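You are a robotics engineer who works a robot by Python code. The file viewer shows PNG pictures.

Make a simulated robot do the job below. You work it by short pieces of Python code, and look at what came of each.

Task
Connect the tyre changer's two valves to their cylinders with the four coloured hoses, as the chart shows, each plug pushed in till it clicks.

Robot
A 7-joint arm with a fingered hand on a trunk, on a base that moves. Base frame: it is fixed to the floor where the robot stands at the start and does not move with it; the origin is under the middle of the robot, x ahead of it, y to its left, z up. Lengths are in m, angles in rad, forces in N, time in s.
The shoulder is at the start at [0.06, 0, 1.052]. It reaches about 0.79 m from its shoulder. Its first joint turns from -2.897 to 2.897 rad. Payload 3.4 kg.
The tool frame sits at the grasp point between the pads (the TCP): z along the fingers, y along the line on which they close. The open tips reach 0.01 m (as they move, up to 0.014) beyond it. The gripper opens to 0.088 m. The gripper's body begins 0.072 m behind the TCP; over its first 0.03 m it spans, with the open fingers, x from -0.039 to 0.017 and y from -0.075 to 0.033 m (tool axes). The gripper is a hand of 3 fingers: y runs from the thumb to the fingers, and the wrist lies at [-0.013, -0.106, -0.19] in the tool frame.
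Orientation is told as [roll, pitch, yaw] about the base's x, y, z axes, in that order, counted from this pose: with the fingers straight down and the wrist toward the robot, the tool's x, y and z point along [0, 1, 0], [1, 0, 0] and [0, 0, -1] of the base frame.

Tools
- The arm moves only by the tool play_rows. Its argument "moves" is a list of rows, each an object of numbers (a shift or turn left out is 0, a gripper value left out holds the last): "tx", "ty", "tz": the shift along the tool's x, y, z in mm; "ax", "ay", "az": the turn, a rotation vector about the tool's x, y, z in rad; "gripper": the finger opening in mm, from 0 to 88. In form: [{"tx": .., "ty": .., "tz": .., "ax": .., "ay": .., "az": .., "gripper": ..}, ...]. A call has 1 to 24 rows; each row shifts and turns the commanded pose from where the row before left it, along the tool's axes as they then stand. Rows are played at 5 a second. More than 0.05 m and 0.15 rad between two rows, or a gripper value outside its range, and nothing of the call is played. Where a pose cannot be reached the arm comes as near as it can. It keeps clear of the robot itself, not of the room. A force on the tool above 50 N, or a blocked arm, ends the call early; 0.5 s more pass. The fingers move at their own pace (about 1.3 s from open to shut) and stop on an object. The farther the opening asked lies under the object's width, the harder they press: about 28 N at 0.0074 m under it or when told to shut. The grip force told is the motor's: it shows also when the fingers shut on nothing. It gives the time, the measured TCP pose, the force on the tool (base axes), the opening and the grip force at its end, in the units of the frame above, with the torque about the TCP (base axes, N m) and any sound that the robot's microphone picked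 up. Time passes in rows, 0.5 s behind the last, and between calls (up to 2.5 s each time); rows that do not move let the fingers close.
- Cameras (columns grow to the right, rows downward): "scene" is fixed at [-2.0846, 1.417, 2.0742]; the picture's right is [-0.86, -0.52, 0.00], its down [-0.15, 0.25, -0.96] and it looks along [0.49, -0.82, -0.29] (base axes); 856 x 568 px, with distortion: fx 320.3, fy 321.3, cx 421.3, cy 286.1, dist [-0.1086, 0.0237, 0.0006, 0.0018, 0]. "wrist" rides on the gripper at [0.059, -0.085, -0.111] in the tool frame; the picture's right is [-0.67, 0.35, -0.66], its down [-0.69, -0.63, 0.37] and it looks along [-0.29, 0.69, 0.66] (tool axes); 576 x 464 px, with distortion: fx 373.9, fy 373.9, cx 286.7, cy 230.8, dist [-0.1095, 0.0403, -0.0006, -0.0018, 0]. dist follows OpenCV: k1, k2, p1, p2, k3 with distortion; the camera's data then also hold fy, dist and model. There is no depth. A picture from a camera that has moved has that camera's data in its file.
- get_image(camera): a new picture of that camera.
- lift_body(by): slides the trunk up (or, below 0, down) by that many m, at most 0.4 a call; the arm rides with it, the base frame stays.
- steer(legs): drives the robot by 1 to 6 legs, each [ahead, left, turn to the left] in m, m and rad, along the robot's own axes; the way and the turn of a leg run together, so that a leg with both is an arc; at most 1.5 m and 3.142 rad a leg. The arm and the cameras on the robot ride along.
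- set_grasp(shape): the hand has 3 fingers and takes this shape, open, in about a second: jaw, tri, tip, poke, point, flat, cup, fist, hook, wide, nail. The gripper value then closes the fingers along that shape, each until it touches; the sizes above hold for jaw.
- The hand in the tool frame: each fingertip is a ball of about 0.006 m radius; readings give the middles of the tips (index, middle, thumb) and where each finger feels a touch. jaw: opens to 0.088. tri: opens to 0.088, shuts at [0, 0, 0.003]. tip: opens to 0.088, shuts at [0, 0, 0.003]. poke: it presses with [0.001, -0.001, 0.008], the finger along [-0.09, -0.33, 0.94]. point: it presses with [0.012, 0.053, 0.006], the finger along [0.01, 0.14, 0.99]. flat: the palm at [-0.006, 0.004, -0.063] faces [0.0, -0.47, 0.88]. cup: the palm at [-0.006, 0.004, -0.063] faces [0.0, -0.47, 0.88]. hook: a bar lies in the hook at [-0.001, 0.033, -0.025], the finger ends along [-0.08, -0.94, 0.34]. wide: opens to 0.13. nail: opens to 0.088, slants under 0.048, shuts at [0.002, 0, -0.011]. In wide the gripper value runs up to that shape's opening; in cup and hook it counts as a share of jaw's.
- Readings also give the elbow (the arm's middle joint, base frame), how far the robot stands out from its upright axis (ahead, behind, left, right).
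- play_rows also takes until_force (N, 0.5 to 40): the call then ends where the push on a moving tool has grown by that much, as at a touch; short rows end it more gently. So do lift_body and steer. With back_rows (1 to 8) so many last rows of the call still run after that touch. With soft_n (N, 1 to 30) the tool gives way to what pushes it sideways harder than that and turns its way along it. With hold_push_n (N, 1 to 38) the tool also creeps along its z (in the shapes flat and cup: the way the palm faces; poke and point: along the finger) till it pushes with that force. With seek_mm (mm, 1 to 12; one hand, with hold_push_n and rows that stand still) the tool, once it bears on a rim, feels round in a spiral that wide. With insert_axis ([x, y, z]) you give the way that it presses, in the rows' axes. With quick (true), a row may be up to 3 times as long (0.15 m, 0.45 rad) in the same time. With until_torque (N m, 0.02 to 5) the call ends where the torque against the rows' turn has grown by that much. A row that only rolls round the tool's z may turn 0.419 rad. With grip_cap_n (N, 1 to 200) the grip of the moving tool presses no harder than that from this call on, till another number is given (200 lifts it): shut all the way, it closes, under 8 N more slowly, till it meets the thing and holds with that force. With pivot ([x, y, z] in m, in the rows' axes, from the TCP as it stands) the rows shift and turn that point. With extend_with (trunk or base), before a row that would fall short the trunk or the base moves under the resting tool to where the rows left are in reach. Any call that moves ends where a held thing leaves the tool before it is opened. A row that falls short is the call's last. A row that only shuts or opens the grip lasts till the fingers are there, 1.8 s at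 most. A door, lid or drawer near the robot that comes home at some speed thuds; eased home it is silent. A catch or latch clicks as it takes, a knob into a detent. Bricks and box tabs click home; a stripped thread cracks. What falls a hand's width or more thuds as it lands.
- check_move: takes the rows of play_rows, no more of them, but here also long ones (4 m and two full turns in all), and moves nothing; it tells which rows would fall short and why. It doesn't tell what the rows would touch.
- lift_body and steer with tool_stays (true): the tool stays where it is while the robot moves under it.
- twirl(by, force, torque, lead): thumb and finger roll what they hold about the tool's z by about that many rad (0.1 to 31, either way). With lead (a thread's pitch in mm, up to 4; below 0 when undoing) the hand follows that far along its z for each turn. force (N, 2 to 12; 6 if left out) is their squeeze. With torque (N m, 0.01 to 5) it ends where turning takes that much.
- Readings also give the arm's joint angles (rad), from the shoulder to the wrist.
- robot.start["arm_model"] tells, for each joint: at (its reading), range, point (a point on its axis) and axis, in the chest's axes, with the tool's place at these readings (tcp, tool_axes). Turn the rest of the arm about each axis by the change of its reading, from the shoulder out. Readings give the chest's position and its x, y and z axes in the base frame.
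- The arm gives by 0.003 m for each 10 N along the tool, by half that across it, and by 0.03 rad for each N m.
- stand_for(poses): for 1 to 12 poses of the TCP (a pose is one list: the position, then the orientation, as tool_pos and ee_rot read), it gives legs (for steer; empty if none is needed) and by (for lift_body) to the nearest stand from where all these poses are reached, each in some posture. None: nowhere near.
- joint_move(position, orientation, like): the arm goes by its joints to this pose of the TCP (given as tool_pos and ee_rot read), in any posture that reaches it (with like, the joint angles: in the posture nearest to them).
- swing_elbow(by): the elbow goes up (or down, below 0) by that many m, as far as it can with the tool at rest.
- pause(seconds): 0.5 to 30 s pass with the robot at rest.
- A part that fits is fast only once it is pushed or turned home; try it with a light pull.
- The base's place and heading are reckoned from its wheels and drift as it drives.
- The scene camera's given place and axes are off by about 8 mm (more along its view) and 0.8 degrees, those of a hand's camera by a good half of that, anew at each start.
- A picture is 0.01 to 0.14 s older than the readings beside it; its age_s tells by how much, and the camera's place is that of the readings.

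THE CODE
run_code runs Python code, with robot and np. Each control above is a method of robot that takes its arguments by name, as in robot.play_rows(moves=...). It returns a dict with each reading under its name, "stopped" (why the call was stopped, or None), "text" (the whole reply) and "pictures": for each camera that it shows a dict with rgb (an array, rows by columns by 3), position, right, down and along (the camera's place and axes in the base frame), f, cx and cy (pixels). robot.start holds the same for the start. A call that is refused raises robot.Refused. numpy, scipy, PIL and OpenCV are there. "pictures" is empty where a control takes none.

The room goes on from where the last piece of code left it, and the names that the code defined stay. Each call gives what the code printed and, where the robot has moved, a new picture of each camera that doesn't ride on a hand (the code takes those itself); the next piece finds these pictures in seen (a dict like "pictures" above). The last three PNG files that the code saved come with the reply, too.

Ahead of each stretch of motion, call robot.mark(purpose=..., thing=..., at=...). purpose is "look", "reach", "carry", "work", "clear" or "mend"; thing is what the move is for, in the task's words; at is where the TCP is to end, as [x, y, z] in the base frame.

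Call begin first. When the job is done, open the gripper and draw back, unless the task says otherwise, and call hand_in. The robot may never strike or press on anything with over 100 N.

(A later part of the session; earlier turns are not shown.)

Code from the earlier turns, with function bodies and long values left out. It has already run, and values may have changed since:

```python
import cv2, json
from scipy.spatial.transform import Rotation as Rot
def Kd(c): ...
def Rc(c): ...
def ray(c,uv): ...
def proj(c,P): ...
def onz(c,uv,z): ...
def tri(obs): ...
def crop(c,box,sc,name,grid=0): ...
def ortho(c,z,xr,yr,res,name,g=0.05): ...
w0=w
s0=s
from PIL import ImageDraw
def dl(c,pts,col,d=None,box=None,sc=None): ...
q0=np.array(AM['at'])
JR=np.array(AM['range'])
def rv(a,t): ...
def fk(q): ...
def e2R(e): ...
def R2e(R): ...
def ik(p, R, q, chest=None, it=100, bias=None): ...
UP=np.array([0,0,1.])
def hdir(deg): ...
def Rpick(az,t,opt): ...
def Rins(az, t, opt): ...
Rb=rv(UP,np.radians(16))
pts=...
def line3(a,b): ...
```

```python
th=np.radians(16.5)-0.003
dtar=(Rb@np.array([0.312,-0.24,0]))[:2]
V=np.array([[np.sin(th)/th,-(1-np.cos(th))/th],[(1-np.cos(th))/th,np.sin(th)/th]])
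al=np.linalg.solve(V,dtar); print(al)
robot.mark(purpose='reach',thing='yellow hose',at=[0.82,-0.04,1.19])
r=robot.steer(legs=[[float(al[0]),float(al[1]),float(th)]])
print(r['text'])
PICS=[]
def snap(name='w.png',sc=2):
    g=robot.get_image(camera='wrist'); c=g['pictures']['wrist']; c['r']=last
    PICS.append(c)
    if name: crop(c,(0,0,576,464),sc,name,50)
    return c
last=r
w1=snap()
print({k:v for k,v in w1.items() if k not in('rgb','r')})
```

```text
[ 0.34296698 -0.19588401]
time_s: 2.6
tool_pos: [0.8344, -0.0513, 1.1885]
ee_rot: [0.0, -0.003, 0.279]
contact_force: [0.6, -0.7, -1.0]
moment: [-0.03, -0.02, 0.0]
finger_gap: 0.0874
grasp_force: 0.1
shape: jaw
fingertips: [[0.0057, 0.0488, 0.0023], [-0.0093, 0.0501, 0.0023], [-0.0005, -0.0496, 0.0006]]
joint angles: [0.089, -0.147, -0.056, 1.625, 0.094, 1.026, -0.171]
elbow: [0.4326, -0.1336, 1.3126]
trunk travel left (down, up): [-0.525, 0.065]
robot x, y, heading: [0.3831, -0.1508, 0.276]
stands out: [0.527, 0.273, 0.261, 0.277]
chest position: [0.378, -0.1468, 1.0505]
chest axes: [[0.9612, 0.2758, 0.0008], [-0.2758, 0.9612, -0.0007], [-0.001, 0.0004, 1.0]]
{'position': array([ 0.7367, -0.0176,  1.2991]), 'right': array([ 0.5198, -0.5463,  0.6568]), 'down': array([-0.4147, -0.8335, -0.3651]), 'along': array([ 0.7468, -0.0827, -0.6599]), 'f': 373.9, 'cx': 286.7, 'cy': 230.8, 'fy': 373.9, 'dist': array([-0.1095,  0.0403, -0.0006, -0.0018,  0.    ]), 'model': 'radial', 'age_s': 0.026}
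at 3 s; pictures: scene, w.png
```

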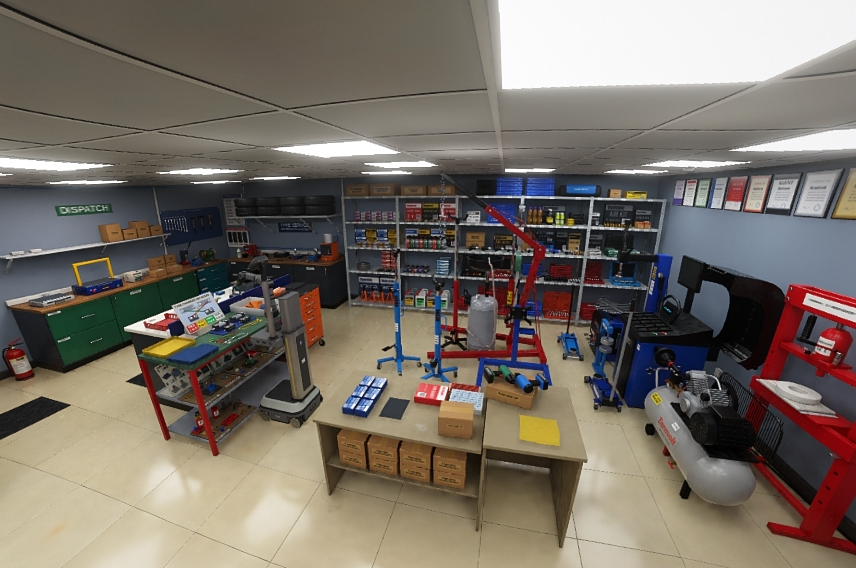

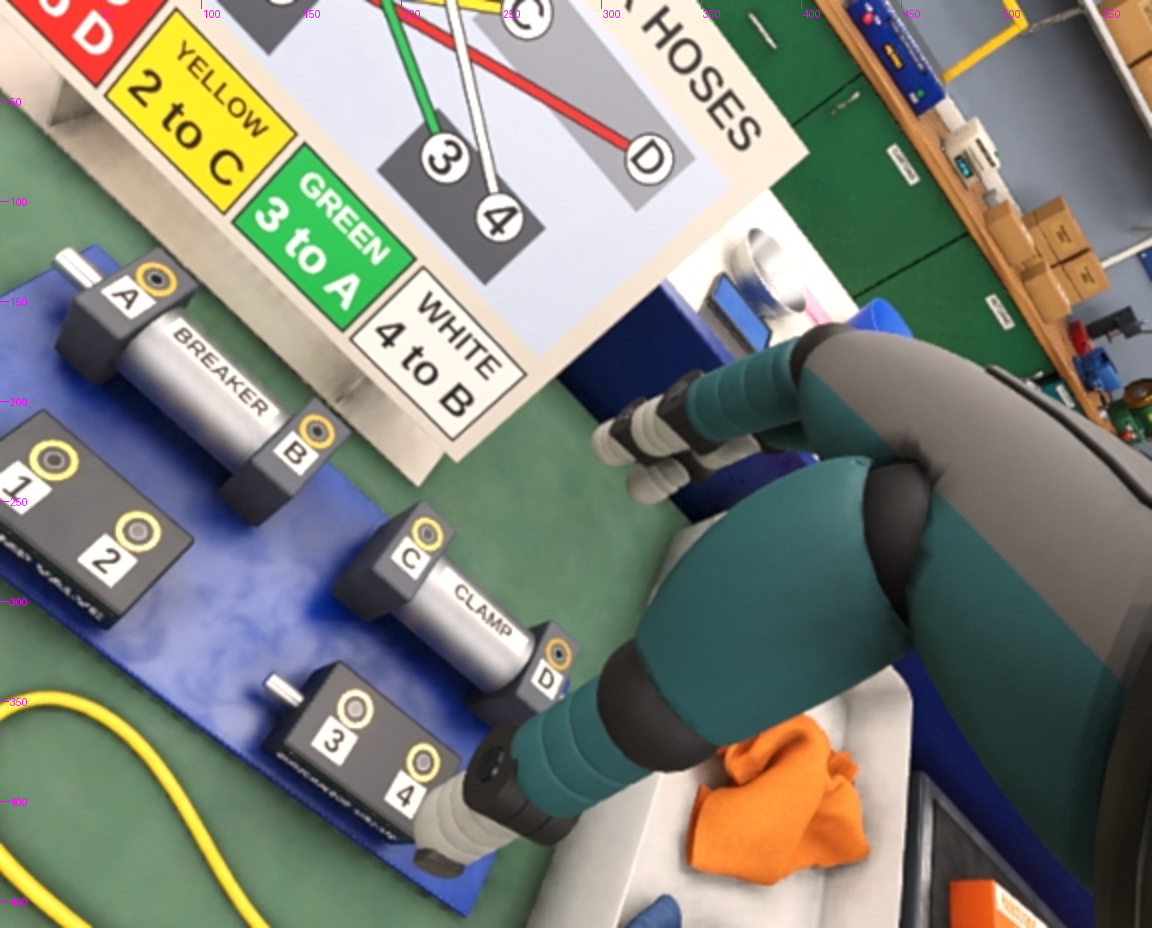

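```python
from scipy.optimize import least_squares, minimize
from scipy.ndimage import map_coordinates, gaussian_filter
def ringfit(c,P,rad=0.0085,search=0.004):
    rgb=c['rgb'].astype(float); Y=gaussian_filter((rgb[...,0]+rgb[...,1])/2-rgb[...,2],0.5)
    an=np.linspace(0,2*np.pi,48,endpoint=False); circ=np.c_[np.cos(an),np.sin(an),0*an]
    def sc(x):
        v=[]
        for dr in (-0.0007,0,0.0007):
            uv=proj(c,P+np.r_[x[:2],0]*1e-3+circ*(x[2]*1e-3+dr)); v.append(map_coordinates(Y,[uv[:,1],uv[:,0]],order=3,prefilter=False,mode='nearest'))
        v=np.mean(v,0); return -np.mean(np.sqrt(np.maximum(v,0)+3))
    g=np.arange(-search,search+1e-6,0.001)*1e3
    best=min(((sc(np.array([a,b,rad*1e3])),a,b) for a in g for b in g))
    o=minimize(sc,[best[1],best[2],rad*1e3],method='Nelder-Mead',options=dict(initial_simplex=np.array([best[1],best[2],rad*1e3])+np.r_[np.zeros((1,3)),0.5*np.eye(3)],xatol=0.01,fatol=1e-4))
    return proj(c,P+np.r_[o.x[:2],0]*1e-3),o.x[2],-o.fun
uv0=dict(p1=(194,98.3),p2=(220.7,119),p3=(287.7,168.5),p4=(308.3,184),A=(200,41),B=(255.2,86.5),C=(291.5,116.5),D=(334.7,153))
uv1=dict(p1=(26.5,229.5),p2=(68.5,265),p3=(177.3,353.7),p4=(211,380.5),A=(77.5,138.7),B=(157.7,215),C=(213,267),D=(278.5,326.5))
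OBS={k:[] for k in uv0}
PORT={}
for k in uv0:
    z=0.86 if k[0]=='p' else 0.88
    a=ringfit(w0,onz(w0,uv0[k],z),search=0.002); b=ringfit(w1,onz(w1,uv1[k],z),search=0.002)
    OBS[k]=[(w0,a[0]),(w1,b[0])]
    P,e=tri(OBS[k]); PORT[k]=P; print(k,a[0].round(1),round(a[1],1),b[0].round(1),round(b[1],1),P.round(4),(Rb.T@P).round(4),e)
```

```text
p1 [194.6  99.3] 9.2 [ 26.7 229.7] 9.7 [0.8716 0.1006 0.8875] [ 0.8656 -0.1435  0.8875] [array([1., 2.]), array([-1.3, -3.2])]
p2 [221.4 119.2] 9.1 [ 68.4 265.2] 9.7 [0.8855 0.0491 0.8885] [ 0.8648 -0.1969  0.8885] [array([1.2, 2. ]), array([-1.5, -3.3])]
p3 [288.5 169.6] 8.9 [177.4 354. ] 8.3 [ 0.9257 -0.0964  0.8908] [ 0.8633 -0.3479  0.8908] [array([1.8, 1.7]), array([-2.3, -3.4])]
p4 [308.9 185.1] 8.7 [211.2 380.9] 9.6 [ 0.9387 -0.1467  0.8925] [ 0.8619 -0.3997  0.8925] [array([2.1, 1.6]), array([-2.7, -3.4])]
A [200.2  41.1] 9.2 [ 77.9 139.2] 9.8 [0.9664 0.1703 0.9069] [ 0.9759 -0.1027  0.9069] [array([0.7, 2.1]), array([-0.8, -3. ])]
B [255.8  87. ] 8.8 [158.2 215.3] 9.7 [0.9992 0.0503 0.9081] [ 0.9744 -0.227   0.9081] [array([1.1, 2.1]), array([-1.3, -3.3])]
C [292.3 117.6] 8.8 [213.4 266.6] 9.6 [ 1.0227 -0.0387  0.9097] [ 0.9725 -0.3191  0.9097] [array([1.6, 2.1]), array([-1.9, -3.4])]
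D [335.3 154.2] 8.3 [278.8 326.6] 9.6 [ 1.0515 -0.1556  0.9138] [ 0.9679 -0.4394  0.9138] [array([2. , 1.6]), array([-2.6, -3. ])]
at 3 s; pictures: none, as the robot has not moved
```

```python
from scipy.interpolate import CubicSpline, PchipInterpolator
from scipy.spatial.transform import RotationSpline, Slerp
def pose(r=None):
    r=r or last; return np.array(r['tool_pos'],float),e2R(r['ee_rot'])
def mkrows(wps,grip=None,vstep=0.035,astep=0.12,start=None,ease=True,gspan=(0,0.7),nmin=1):
    p0,R0=start if start is not None else pose()
    Ps=[p0]+[np.array(w[0],float) for w in wps]; Rs=[R0]+[w[1] for w in wps]
    L=[max(np.linalg.norm(Ps[i+1]-Ps[i])/vstep,Rot.from_matrix(Rs[i].T@Rs[i+1]).magnitude()/astep,1e-3) for i in range(len(wps))]
    s=np.r_[0,np.cumsum(L)]
    fp=PchipInterpolator(s,np.array(Ps)); fr=Slerp(s,Rot.from_matrix(np.array(Rs)))
    n=max(nmin,int(np.ceil(s[-1]))+(2 if ease and s[-1]>1.5 else 0))
    while True:
        wgt=np.ones(n)
        if ease and n>=3: wgt[0]=wgt[-1]=0.45
        if ease and n>=6: wgt[1]=wgt[-2]=0.85
        ts=np.minimum(np.cumsum(wgt)/wgt.sum()*s[-1],s[-1])
        rows=[];p,R=p0,R0;ok=True;path=[]
        for i,t in enumerate(ts):
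            pn,Rn=fp(t),fr(t).as_matrix(); d=R.T@(pn-p)*1e3; a=Rot.from_matrix(R.T@Rn).as_rotvec()
            if np.linalg.norm(d)>49 or np.linalg.norm(a)>0.148: ok=False
            row=dict(tx=d[0],ty=d[1],tz=d[2],ax=a[0],ay=a[1],az=a[2]); row={k:float(v) for k,v in row.items()}
            if grip is not None and (i+1)/n>gspan[0]: row['gripper']=float(grip)
            rows.append(row);p,R=pn,Rn;path.append((p,R))
        if ok: break
        n+=1
    mkrows.path=path
    return rows
def brief(r):
    for k in ('stopped','time_s','tool_pos','ee_rot','contact_force','moment','finger_gap','grasp_force','fingertips','joint angles','elbow'): print(k,r.get(k))
    for l in r['text'].split('\n'):
        if l.split(':')[0] not in ('time_s','tool_pos','ee_rot','contact_force','moment','finger_gap','grasp_force','fingertips','joint angles','elbow','shape','trunk travel left (down, up)','stands out','chest axes'): print('  ',l)
def play(rows,**kw):
    global last
    for i in range(0,len(rows),24):
        last=robot.play_rows(moves=rows[i:i+24],**kw)
        if last['stopped']: break
    brief(last); return last
def chk(rows): print(len(rows),robot.check_move(moves=rows[:24])['text'])
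# yellow plugs from the first picture, moved by the odometry error
Pn=np.array([onz(w1,OBS[k][1][1],0.866 if k[0]=='p' else 0.886) for k in OBS]); Po=np.array([onz(w0,OBS[k][0][1],0.866 if k[0]=='p' else 0.886) for k in OBS])
f=lambda x:((Po@rv(UP,x[2]).T+np.r_[x[:2],0])-Pn)[:,:2].ravel()
o=least_squares(f,[0,0,0]); print(o.x,np.abs(o.fun).max())
def old(uv,z=0.829): return rv(UP,o.x[2])@onz(w0,uv,z)+np.r_[o.x[:2],0]
for nm,a,b in (('yfar',(296,246),(309,253.5)),('ynear',(290.5,264.5),(303,272.5))):
    a,b=old(a),old(b); print(nm,(a+b)/2,np.degrees(np.arctan2(*(b-a)[1::-1])),np.linalg.norm(b-a))
print((Pn@Rb).round(3))
```

```text
[-0.02217026 -0.00460321 -0.00222652] 0.0018796952503173647
yfar [ 0.84502661 -0.22916486  0.829     ] -71.2726406018176 0.034502370662888686
ynear [ 0.79908955 -0.23521987  0.829     ] -75.94211330004771 0.031932401450729925
[[ 0.872 -0.143  0.866]
 [ 0.872 -0.199  0.866]
 [ 0.871 -0.36   0.866]
 [ 0.871 -0.417  0.866]
 [ 0.988 -0.1    0.886]
 [ 0.987 -0.231  0.886]
 [ 0.987 -0.33   0.886]
 [ 0.986 -0.461  0.886]]
at 3 s; pictures: none, as the robot has not moved
```

```python
Py=np.array([0.845,-0.229,0.829]); Rg=Rpick(-72,40,'B')
pmid=np.array([0.80,-0.125,1.04])
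Rmid=Slerp([0,1],Rot.from_matrix([pose()[1],Rg]))(0.55).as_matrix()
rows=mkrows([(pmid,Rmid)],grip=32,gspan=(0,1))
chk(rows)
chk(mkrows([(pmid,Rmid),(Py+[0,0,0.08],Rg),(Py,Rg)]))
robot.mark(purpose='reach',thing='yellow hose plug',at=Py.tolist())
play(rows); w2=snap()
```

```text
7 every row is in reach
fingertips at the last pose, as now bent (base frame): [[0.846, -0.107, 1.036], [0.851, -0.12, 1.04], [0.753, -0.141, 1.039]]
15 every row is in reach
fingertips at the last pose, as now bent (base frame): [[0.891, -0.212, 0.824], [0.895, -0.223, 0.832], [0.798, -0.246, 0.828]]
stopped None
time_s 5.3
tool_pos [0.8004, -0.1252, 1.0398]
ee_rot [-0.38, 0.0, 0.299]
contact_force [0.7, 0.1, 0.4]
moment [0.02, 0.01, 0.01]
finger_gap 0.0322
grasp_force 0.1
fingertips [[0.0057, 0.0217, 0.0032], [-0.0092, 0.0221, 0.0032], [0.0003, -0.0222, 0.0021]]
joint angles [0.232, -0.332, 0.061, 2.3, -0.353, 0.482, -0.059]
elbow [0.3847, -0.1312, 1.3066]
   joints allow a turn about the tool's z of: [2.618, -2.967]
   robot x, y, heading: [0.3829, -0.1507, 0.276]
   chest position: [0.3781, -0.1469, 1.0505]
at 5 s; pictures: scene, w.png
```

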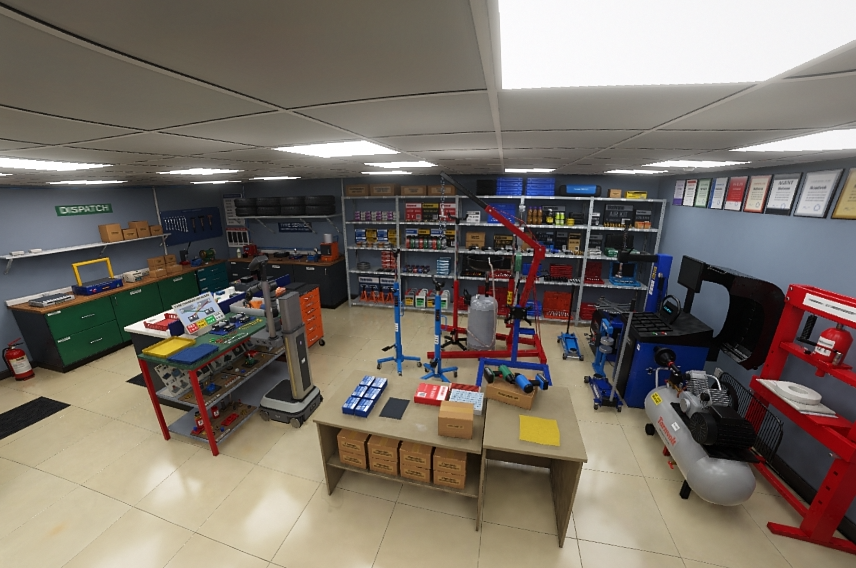

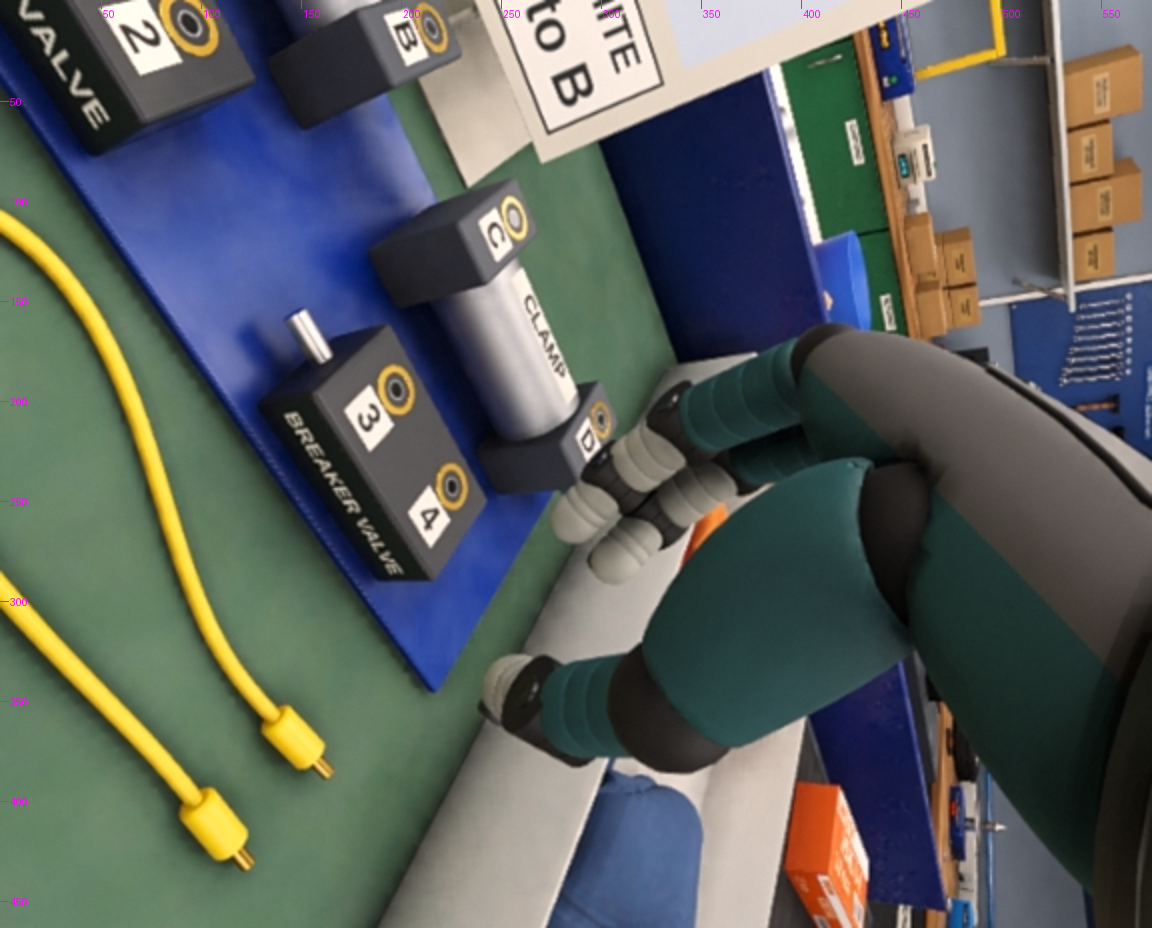

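```python
uv2=dict(p2=(95.5,11),p3=(197.5,194.5),p4=(225,242.5),B=(215.5,13),C=(256,108.5),D=(300,208))
OB={k:[(w1,OBS[k][1][1])] for k in OBS}
for k in uv2:
    z=0.866 if k[0]=='p' else 0.886
    b=ringfit(w2,onz(w2,uv2[k],z),search=0.002); OB[k].append((w2,b[0]))
    P,e=tri(OB[k]); print(k,b[0].round(1),round(b[1],1),P.round(4),(Rb.T@P).round(4),e)
# nominal mount
p,R=pose(); print(R.T@(w2['position']-p), Rc(w2)@R)
p1_,R1_=pose(w1['r']); print(R1_.T@(w1['position']-p1_), Rc(w1)@R1_)
def drawtips(c,box,sc,name):
    im=crop(c,box,sc,None,10); d=ImageDraw.Draw(im); p,R=pose(c['r'])
    for t in c['r']['fingertips']:
        P=p+R@np.array(t); v=P-c['position']; v/=np.linalg.norm(v); e1=np.cross(v,[0,0,1]); e1/=np.linalg.norm(e1); e2=np.cross(v,e1)
        an=np.linspace(0,2*np.pi,40); dl(c,P+0.006*(np.outer(np.cos(an),e1)+np.outer(np.sin(an),e2)),'red',d,box,sc)
    im.save(name)
drawtips(w2,(215,215,345,390),6,'a.png'); drawtips(w1,(190,190,360,450),4,'b.png')
```

```text
p2 [94.3 11. ] 10.6 [0.8797 0.042  0.9045] [ 0.8572 -0.2021  0.9045] [array([1.1, 0.5]), array([-1.3, -1.5])]
p3 [197.8 194.6] 10.3 [ 0.9196 -0.0995  0.9039] [ 0.8566 -0.3491  0.9039] [array([0.6, 0.7]), array([-0.6, -1.1])]
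p4 [225.5 242.8] 10.2 [ 0.9331 -0.149   0.9042] [ 0.8558 -0.4004  0.9042] [array([0.5, 0.7]), array([-0.4, -1. ])]
B [215.2  13.5] 10.5 [0.9869 0.042  0.9258] [ 0.9603 -0.2316  0.9258] [array([0.9, 0.6]), array([-0.9, -1.4])]
C [256.7 108.8] 10.4 [ 1.0111 -0.0439  0.9254] [ 0.9598 -0.3209  0.9254] [array([0.8, 0.7]), array([-0.6, -1.2])]
D [300.1 209.6] 10.3 [ 1.0432 -0.1584  0.9249] [ 0.9591 -0.4398  0.9249] [array([0.6, 0.7]), array([-0.4, -1. ])]
[ 0.05760408 -0.08539938 -0.11012214] [[-0.67058551  0.34807497 -0.6551022 ]
 [-0.6846991  -0.63025866  0.36600705]
 [-0.28548594  0.69398691  0.66096895]]
[ 0.0593029  -0.0843091  -0.11085343] [[-0.66833215  0.35123107 -0.65572012]
 [-0.68704764 -0.62935203  0.363155  ]
 [-0.28512747  0.69321912  0.66192867]]
at 5 s; pictures: a.png, b.png
```

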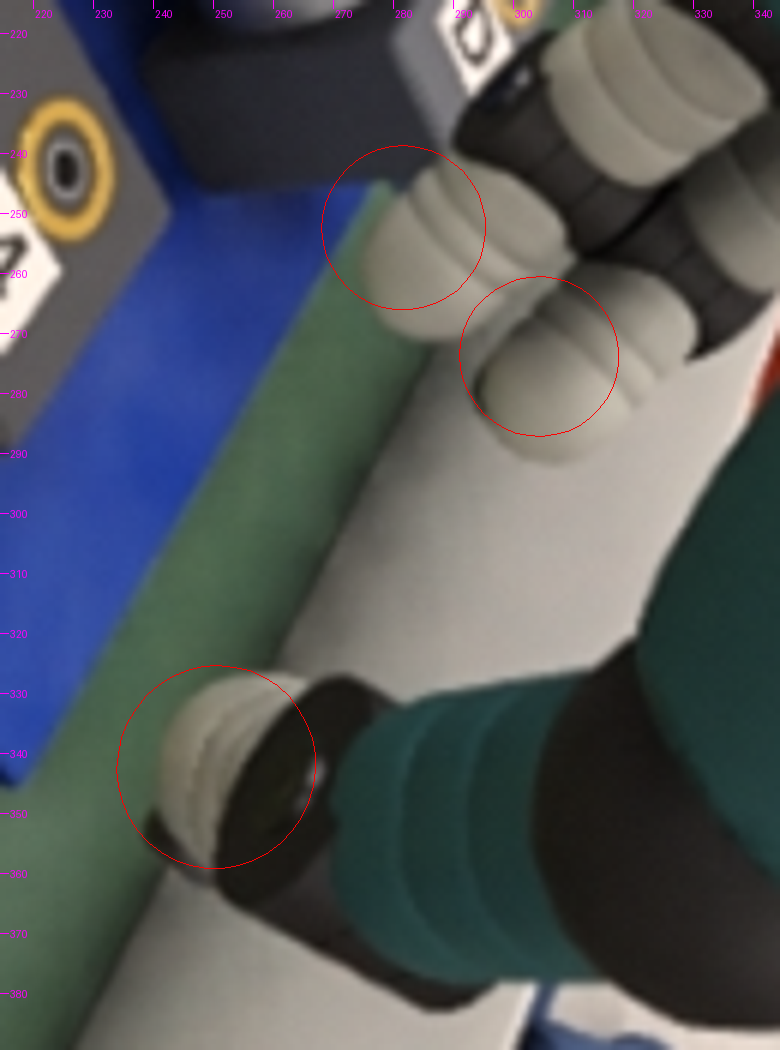

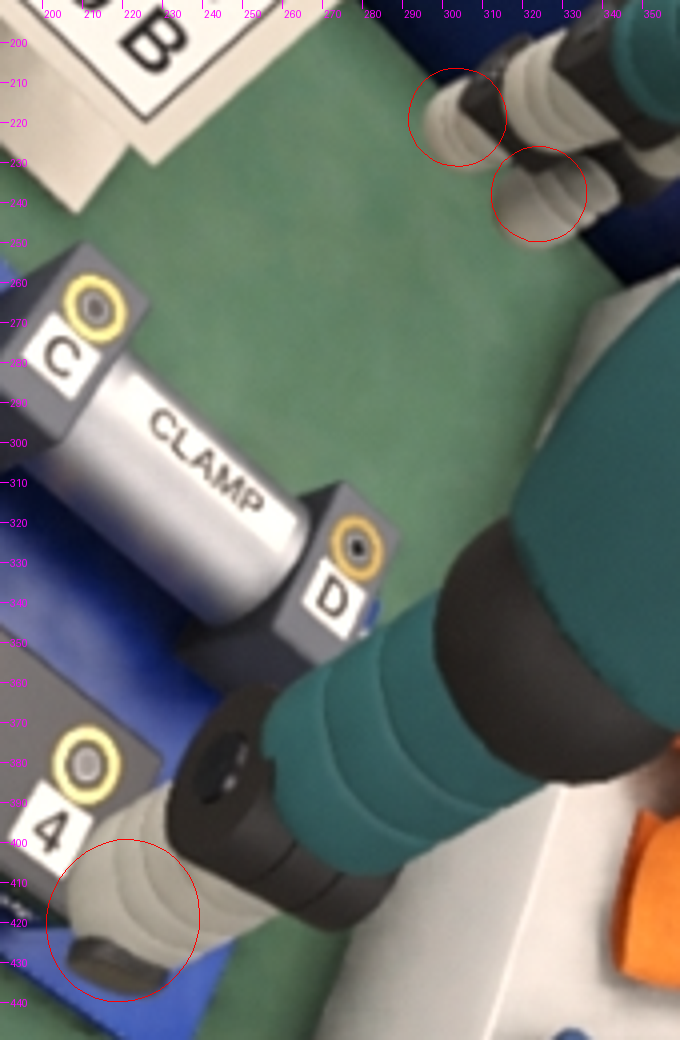

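```python
g=robot.get_image(camera='wrist'); print(g['text']); print(g.keys())
c=g['pictures']['wrist']; print({k:v for k,v in c.items() if k!='rgb'}); print({k:v for k,v in w2.items() if k not in('rgb','r')})
print(np.abs(c['rgb'].astype(float)-w2['rgb']).mean())
g=robot.get_image(camera='wrist'); c2=g['pictures']['wrist']; print({k:v for k,v in c2.items() if k!='rgb'})
for k in ('p3','C'):
    z=0.904 if k[0]=='p' else 0.925
    for cc in (w2,c,c2): print(k,ringfit(cc,onz(cc,uv2[k],z),search=0.002))
```

```text
taken
dict_keys(['stopped', 'text', 'taken', 'pictures'])
{'position': array([ 0.691 , -0.0602,  1.1207]), 'right': array([ 0.4445, -0.2604,  0.8571]), 'down': array([-0.375 , -0.923 , -0.0859]), 'along': array([ 0.8135, -0.2832, -0.5079]), 'f': 373.9, 'cx': 286.7, 'cy': 230.8, 'fy': 373.9, 'dist': array([-0.1095,  0.0403, -0.0006, -0.0018,  0.    ]), 'model': 'radial', 'age_s': 0.034}
{'position': array([ 0.691 , -0.0602,  1.1207]), 'right': array([ 0.4445, -0.2604,  0.8571]), 'down': array([-0.375 , -0.923 , -0.0859]), 'along': array([ 0.8135, -0.2832, -0.5079]), 'f': 373.9, 'cx': 286.7, 'cy': 230.8, 'fy': 373.9, 'dist': array([-0.1095,  0.0403, -0.0006, -0.0018,  0.    ]), 'model': 'radial', 'age_s': 0.034}
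1.5514385276979565
{'position': array([ 0.691 , -0.0602,  1.1207]), 'right': array([ 0.4445, -0.2604,  0.8571]), 'down': array([-0.375 , -0.923 , -0.0859]), 'along': array([ 0.8135, -0.2832, -0.5079]), 'f': 373.9, 'cx': 286.7, 'cy': 230.8, 'fy': 373.9, 'dist': array([-0.1095,  0.0403, -0.0006, -0.0018,  0.    ]), 'model': 'radial', 'age_s': 0.034}
p3 (array([197.8316247 , 194.59847383]), np.float64(8.741481619333385), np.float64(10.281845861455308))
p3 (array([197.83300573, 194.59888207]), np.float64(8.748135255106641), np.float64(10.349626412869702))
p3 (array([197.83164012, 194.59948204]), np.float64(8.751293542163662), np.float64(10.28437588316221))
C (array([256.70779143, 108.74439752]), np.float64(8.656382616022903), np.float64(8.133571945415389))
C (array([256.70703853, 108.74376011]), np.float64(8.650089191455818), np.float64(8.161556114045158))
C (array([256.71294774, 108.74296679]), np.float64(8.658056502881323), np.float64(8.145770085472911))
at 5 s; pictures: none, as the robot has not moved
```

```python
for nm,a,b in (('plate FR',(233,457.5),(217,345)),('foot',(208.5,242.5),(233.5,92.5)),('chart',(227.8,230.5),(270.5,81)),('valve base',(54,313.5),(47,76.5))):
    P,e=tri([(w1,a),(w2,b)]); print(nm,P.round(4),e)
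crop(w2,(70,320,240,450),7,'a.png',10)
```

```text
plate FR [ 0.9151 -0.2493  0.8665] [array([0.2, 0.5]), array([-0.2, -0.6])]
foot [ 1.0742 -0.0156  0.8624] [array([0.6, 0.5]), array([-0.5, -0.9])]
chart [ 1.072  -0.0169  0.9149] [array([0.8, 0.7]), array([-0.7, -1.2])]
valve base [0.8525 0.0106 0.8699] [array([0.8, 0.3]), array([-1., -1.])]
at 5 s; pictures: a.png
```

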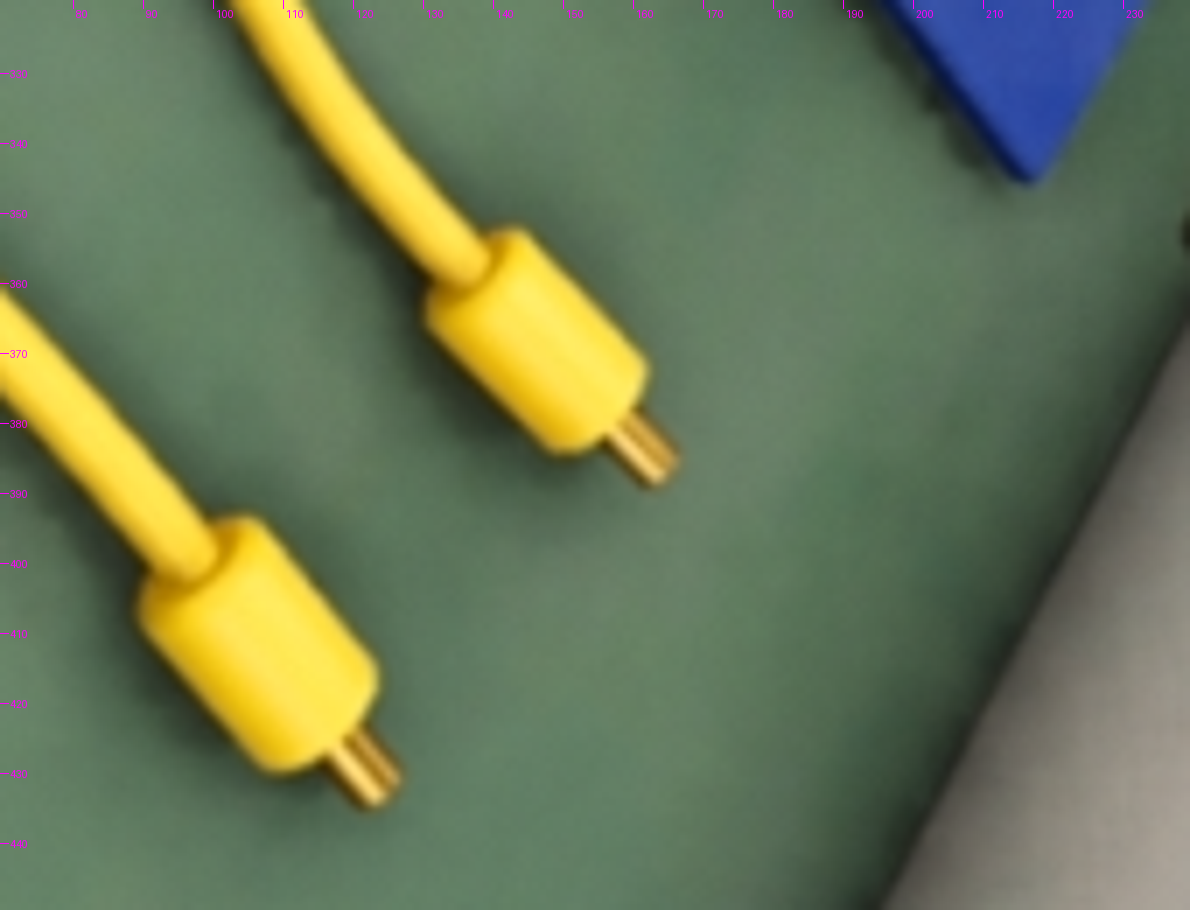

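```python
PL=dict(rb=0.0075,lb=0.024,rp=0.0025,lp=0.014)
def basis(a):
    a=a/np.linalg.norm(a); e1=np.cross(a,[0.3,0.5,0.81]); e1/=np.linalg.norm(e1); return a,e1,np.cross(a,e1)
def hull(c,P0,P1,r,n=36):
    a,e1,e2=basis(P1-P0); an=np.linspace(0,2*np.pi,n,endpoint=False); ci=r*(np.outer(np.cos(an),e1)+np.outer(np.sin(an),e2))
    uv=proj(c,np.r_[P0+ci,P1+ci]).astype(np.float32); return cv2.convexHull(uv).reshape(-1,2).astype(float)
def sdf(H,X):
    A=H;B=np.roll(H,-1,0);E=B-A;L=np.linalg.norm(E,axis=1);ok=L>1e-4;A=A[ok];E=E[ok]/L[ok,None]
    N=np.c_[E[:,1],-E[:,0]]; 
    if ((H.mean(0)-A)*N).sum(1).mean()>0:N=-N
    return (X@N.T-(A*N).sum(1)).max(1)
def plugparts(c,C,a,pl=None):
    pl=pl or PL
    return hull(c,C-a*pl['lb']/2,C+a*pl['lb']/2,pl['rb']),hull(c,C+a*pl['lb']/2,C+a*(pl['lb']/2+pl['lp']),pl['rp'])
def drawplug(c,C,a,name,half=45,sc=9,pl=None,extra=None):
    u=proj(c,C); box=(int(u[0]-half),int(u[1]-half),int(u[0]+half),int(u[1]+half)); im=crop(c,box,sc,None,10); d=ImageDraw.Draw(im)
    for H in plugparts(c,C,a,pl):
        H=(np.r_[H,H[:1]]-box[:2]+.5)*sc; d.line([tuple(p) for p in H],fill='blue')
    if extra is not None:
        for pts in extra: dl(c,pts,'cyan',d,box,sc)
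    if name: im.save(name)
    return im
def cmap(c,col):
    f=c['rgb'].astype(float);R,G,B=f[...,0],f[...,1],f[...,2];s=R+G+B+30
    if col=='yellow': return np.clip(((R-B)/s-0.03)/0.22,0,1)
    if col=='red': return np.clip(((R-G)/s+0.05)/0.35,0,1)
    if col=='green': return np.clip(((G-R)/s-0.12)/0.14,0,1)
    if col=='white': return np.clip((np.minimum(R,B)-130)/60,0,1)
    if col=='brass': return np.clip(((R-B)/s-0.0)/0.15,0,1)*np.clip((R-G+15)/20,0,1)
def fitplug(cs,col,mk,x0,dims=False,prior=None):
    # mk(x)-> list of (C,a) for each picture
    data=[]
    for c,(C,a) in zip(cs,mk(np.array(x0,float))):
        u=proj(c,C); rad=int(374*0.034/np.linalg.norm(C-c['position']))
        X=np.stack(np.meshgrid(np.arange(max(0,int(u[0])-rad),min(576,int(u[0])+rad)),np.arange(max(0,int(u[1])-rad),min(464,int(u[1])+rad))),-1).reshape(-1,2)
        m=cmap(c,col)[X[:,1],X[:,0]]; mb=cmap(c,'brass')[X[:,1],X[:,0]]
        data.append((c,X.astype(float),np.maximum(m,mb)))
    n=len(x0)
    def res(x,bl,Ws):
        pl=dict(zip(('rb','lb','rp','lp'),x[n:]*1e-3)) if dims else PL
        out=[]
        for (c,X,m),(C,a),W in zip(data,mk(x[:n]),Ws):
            X=X[W];hb,hp=plugparts(c,C,a,pl); s=np.minimum(sdf(hb,X),sdf(hp,X))
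            out.append(np.clip(0.5-s/bl,0,1)-m[W])
        if prior is not None: out.append(prior(x[:n]))
        return np.concatenate(out)
    x=np.r_[x0,[PL[k]*1e3 for k in ('rb','lb','rp','lp')]] if dims else np.array(x0,float)
    for bl in (8,4,2,2):
        Ws=[]
        pl=dict(zip(('rb','lb','rp','lp'),x[n:]*1e-3)) if dims else PL
        for (c,X,m),(C,a) in zip(data,mk(x[:n])):
            hb,hp=plugparts(c,C,a,pl); s=np.minimum(sdf(hb,X),sdf(hp,X))
            hh=hull(c,C-a*pl['lb']/2,C-a*(pl['lb']/2+0.02),0.005)
            W=(np.abs(s)<bl+1.5)&(sdf(hh,X)>0)
            if 'occ' in c: W&=~c['occ'][X[:,1].astype(int),X[:,0].astype(int)]
            Ws.append(W)
        o=least_squares(res,x,args=(bl,Ws),diff_step=None,jac=lambda x,*a:np.array([(res(x+0.05*e,*a)-res(x-0.05*e,*a))/0.1 for e in np.eye(len(x))]).T,max_nfev=15,loss='soft_l1',f_scale=0.3); x=o.x
    return x,np.sqrt(np.mean(o.fun**2))
ZT=0.862
for uv,nm in (((146,368),'a.png'),((106,411),'b.png')):
    C0=onz(w2,uv,ZT+0.0075)
    mk=lambda x:[(C0+np.r_[x[:2],0]*1e-3,hdir(x[2]))]
    x,e=fitplug([w2],'yellow',mk,[0,0,-73],dims=True); C,a=mk(x)[0]; print(C.round(4),x.round(2),e)
    drawplug(w2,C,a,nm,30,10,pl=dict(zip(('rb','lb','rp','lp'),x[3:]*1e-3)))
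```

```text
[ 0.835  -0.2136  0.8695] [ -0.2   -0.32 -72.98   8.09  23.24   3.36  13.72] 0.07718300800308676
[ 0.7932 -0.2185  0.8695] [  0.09  -0.61 -81.11   7.86  22.51   3.21  12.46] 0.08297637040777446
at 5 s; pictures: a.png, b.png
```

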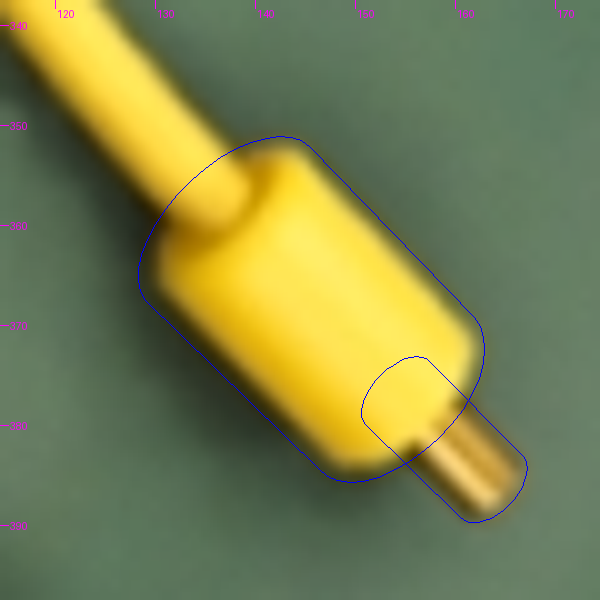

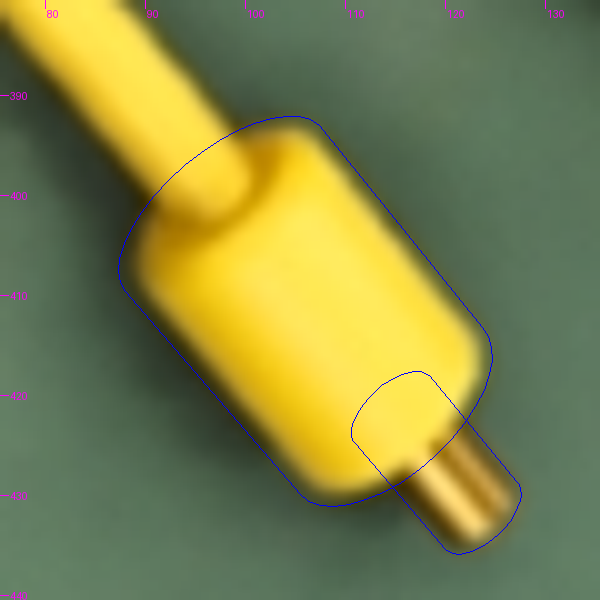

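```python
PL=dict(rb=0.0071,lb=0.022,rp=0.0026,lp=0.0135)
def cmap(c,col):
    f=c['rgb'].astype(float);R,G,B=f[...,0],f[...,1],f[...,2]
    if col=='yellow': return np.clip((R-B-10)/130,0,1)
    if col=='red': return np.clip((R-G+15)/130,0,1)
    if col=='green': return np.clip((G-R-35)/60,0,1)
    if col=='white': return np.clip((np.minimum(R,B)-120)/80,0,1)
    if col=='brass': return np.clip((R-B-5)/65,0,1)*np.clip((R-G+15)/20,0,1)
def Rpick2(az,t,opt,rho):
    R=Rpick(az,t,opt); a=hdir(az)
    for sg in (1,-1):
        Rn=rv(a,sg*np.radians(rho))@R
        if Rn[2,1]>=0: return Rn
Cy=np.array([0.835,-0.2136,0.8695]); Rg=Rpick2(-73,40,'B',4)
ppre=Cy-0.005*hdir(-73)+[0,0,0.055]
rows=mkrows([(ppre+[-0.004,0.015,0.035],Rg),(ppre,Rg)],grip=30,gspan=(0,1),vstep=0.03)
chk(rows); play(rows); w3=snap()
```

```text
7 every row is in reach
fingertips at the last pose, as now bent (base frame): [[0.855, -0.201, 0.921], [0.857, -0.212, 0.93], [0.813, -0.217, 0.922]]
stopped None
time_s 7.3
tool_pos [0.836, -0.2093, 0.9246]
ee_rot [-0.702, -0.071, 0.301]
contact_force [0.1, 0.6, 0.3]
moment [0.0, -0.01, 0.04]
finger_gap 0.0295
grasp_force 0.1
fingertips [[0.0042, 0.0211, 0.0025], [-0.0096, 0.0209, 0.0033], [0.0001, -0.0226, 0.0026]]
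joint angles [0.96, 0.093, 0.665, 2.48, -2.379, 0.485, 1.703]
elbow [0.491, -0.1455, 1.3099]
   joints allow a turn about the tool's z of: [1.92, -0.349]
   robot x, y, heading: [0.3829, -0.1507, 0.276]
   chest position: [0.3783, -0.147, 1.0505]
at 7 s; pictures: scene, w.png
```

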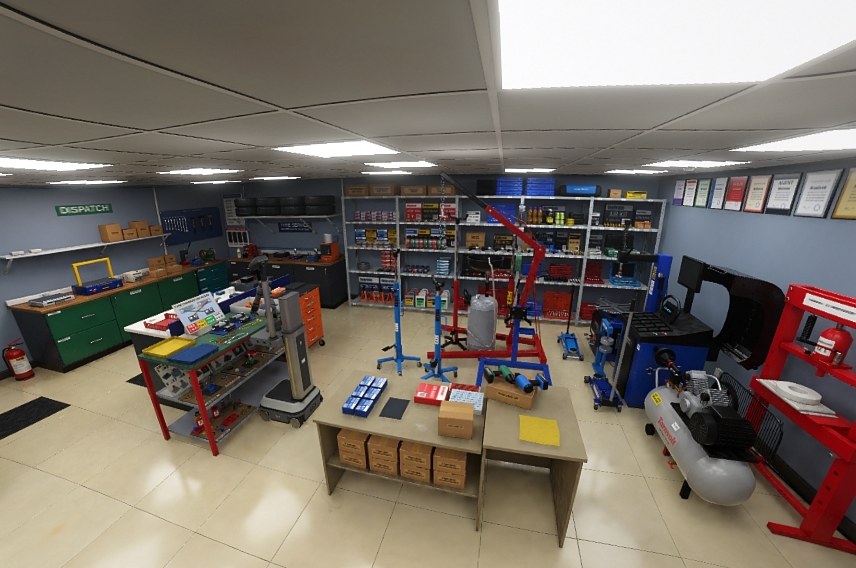

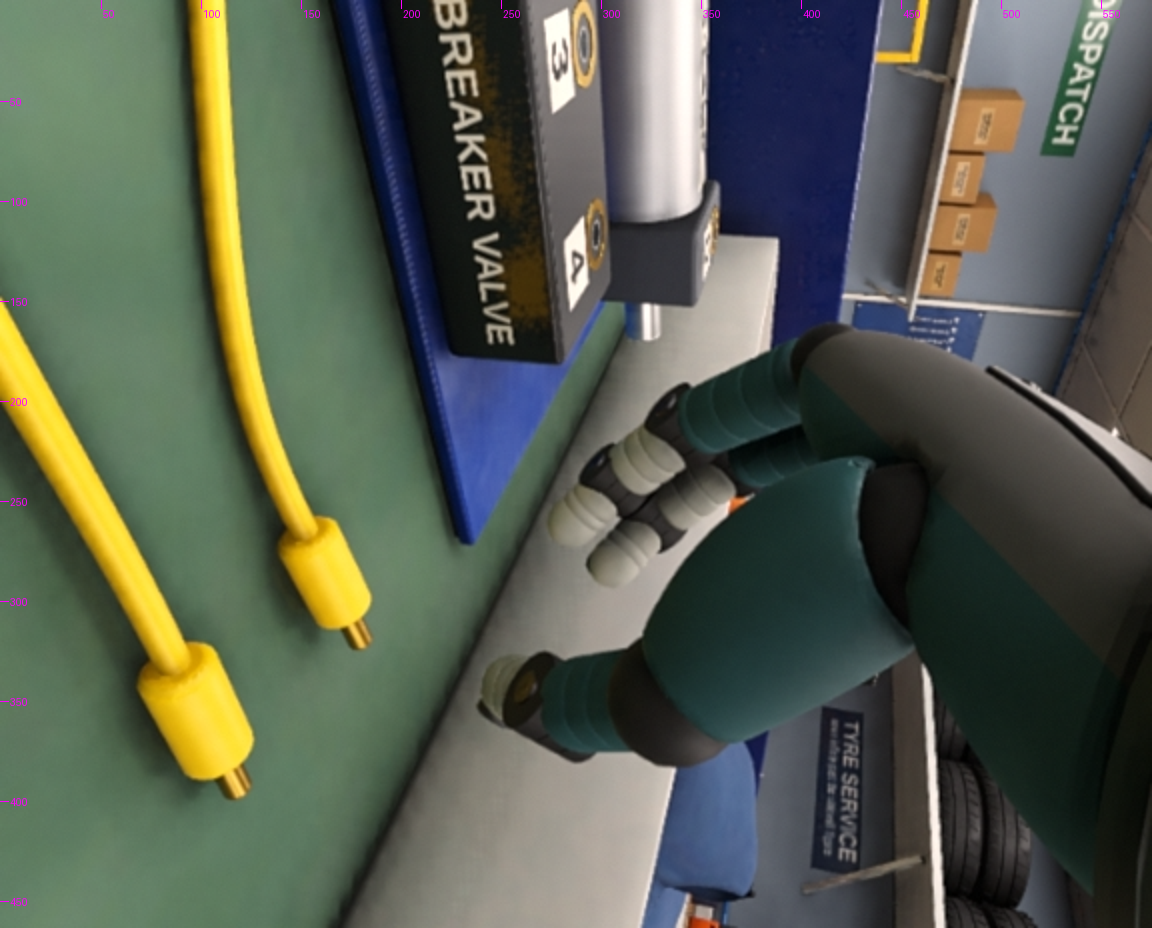

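```python
for k,uv in dict(p3=(292,21.5),p4=(298,116.5)).items():
    b=ringfit(w3,onz(w3,uv,0.904),search=0.003); print(k,b); OB[k].append((w3,b[0]))
# plug centres per picture
def plugpix(c,col,uv,az,z):
    C0=onz(c,uv,z); mk=lambda x:[(C0+np.r_[x[:2],0]*1e-3,hdir(x[2]))]
    x,e=fitplug([c],col,mk,[0,0,az]); C,a=mk(x)[0]; return C,a,x[2],e
for nm,u2,u3,az in (('yf',(146,368),(162,286),-73),('yn',(106,411),(97,355),-81)):
    OB[nm]=[]
    for c,u in ((w2,u2),(w3,u3)):
        C,a,z,e=plugpix(c,'yellow',u,az,0.869); print(nm,C.round(4),z,e); OB[nm].append((c,proj(c,C)))
        if c is w3: drawplug(c,C,a,'a.png' if nm=='yf' else 'b.png',50,7)
OB['plateFR']=[(w1,np.array((233,457.3))),(w2,np.array((217.3,345.3))),(w3,np.array((236,271.5)))]
for k in OB:
    if len(OB[k])>1: P,e=tri(OB[k]); print(k,P.round(4),e)
```

```text
p3 (array([291.57378417,  21.72437837]), np.float64(9.054864332713041), np.float64(8.678201529326177))
p4 (array([297.57300168, 116.87306561]), np.float64(8.925766230497956), np.float64(7.432759502761215))
yf [ 0.8357 -0.2151  0.869 ] -73.17026517365885 0.2400408028621211
yf [ 0.8401 -0.2191  0.869 ] -70.36740839727186 0.2968803654537101
yn [ 0.7935 -0.2189  0.869 ] -80.92482480309914 0.2047601446775439
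yn [ 0.7966 -0.2224  0.869 ] -80.40166620457241 0.16022260231321878
p2 [0.8797 0.042  0.9045] [array([1.1, 0.5]), array([-1.3, -1.5])]
p3 [ 0.9191 -0.1004  0.9056] [array([1.5, 1.5]), array([ 0.8, -0.1]), array([-2.2, -5.1])]
p4 [ 0.9322 -0.1496  0.9058] [array([1. , 1.5]), array([ 0.6, -0.1]), array([-1.4, -3.8])]
B [0.9869 0.042  0.9258] [array([0.9, 0.6]), array([-0.9, -1.4])]
C [ 1.0111 -0.0439  0.9254] [array([0.8, 0.7]), array([-0.6, -1.2])]
D [ 1.0432 -0.1584  0.9249] [array([0.6, 0.7]), array([-0.4, -1. ])]
yf [ 0.8315 -0.2116  0.8759] [array([0.2, 1. ]), array([-0.2, -1.7])]
yn [ 0.7899 -0.2138  0.8774] [array([-0. ,  0.4]), array([ 0.1, -0.7])]
plateFR [ 0.9127 -0.2478  0.8707] [array([0.2, 1.7]), array([ 0.8, -0.4]), array([-1. , -2.5])]
at 7 s; pictures: a.png, b.png
```

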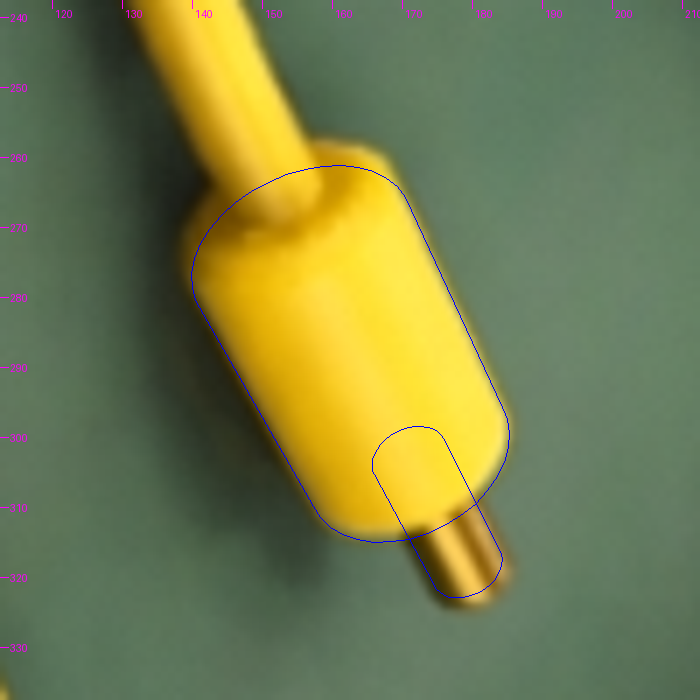

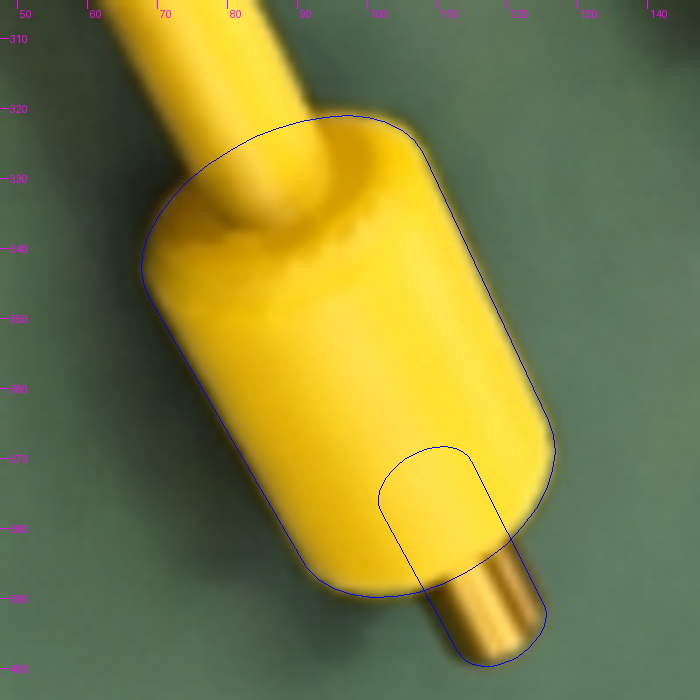

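```python
def plugpix(c,col,uv,az,z,el=False):
    C0=onz(c,uv,z); v=ray(c,uv); _,e1,e2=basis(v)
    mk=lambda x:[(C0+(x[0]*e1+x[1]*e2+3*x[2]*v)*1e-3,hdir(x[3]))]
    x,e=fitplug([c],col,mk,[0,0,0,az]); C,a=mk(x)[0]; return C,a,x[3],e
for nm,u2,u3,az in (('yf',(146,368),(162,285),-73),('yn',(106,411),(97,355),-81)):
    OB[nm]=[]
    for c,u in ((w2,u2),(w3,u3)):
        C,a,z,e=plugpix(c,'yellow',u,az,0.875); print(nm,C.round(4),z,e); OB[nm].append((c,proj(c,C)))
sift=cv2.SIFT_create(contrastThreshold=0.02)
handmask=np.zeros((464,576),np.uint8); cv2.fillPoly(handmask,[np.array([(576,235),(490,175),(410,150),(330,180),(265,240),(230,330),(195,400),(200,450),(250,440),(380,400),(460,345),(540,464),(576,464)])],255)
def feats(c):
    if 'kp' not in c:
        g=cv2.resize(cv2.cvtColor(c['rgb'],cv2.COLOR_RGB2GRAY),None,fx=2,fy=2,interpolation=cv2.INTER_CUBIC)
        k,d=sift.detectAndCompute(g,cv2.resize(255-handmask,None,fx=2,fy=2)); c['kp']=(np.array([p.pt for p in k])-0.25+.5)/2-.5; c['de']=d
    return c['kp'],c['de']
def match(a,b,tol=5):
    ka,da=feats(a);kb,db=feats(b); out=[]
    for m,n in cv2.BFMatcher().knnMatch(da,db,k=2):
        if m.distance<0.72*n.distance:
            ob=[(a,ka[m.queryIdx]),(b,kb[m.trainIdx])]; P,e=tri(ob)
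            if np.abs(e).max()<tol and 0.05<np.linalg.norm(P-a['position'])<8: out.append(ob)
    return out
for a,b in ((w1,w2),(w2,w3),(w1,w3),(w0,w1),(w0,w2)): print(len(match(a,b)))
```

```text
yf [ 0.8248 -0.2026  0.8874] -73.17717067351778 0.09911002582117807
yf [ 0.8327 -0.2127  0.8747] -70.21630214976165 0.13301258241453073
yn [ 0.7886 -0.2111  0.8809] -81.01220476192762 0.1442697141513726
yn [ 0.795  -0.2202  0.8709] -80.50655385441894 0.10738311773169022
118
42
6
172
57
at 7 s; pictures: none, as the robot has not moved
```

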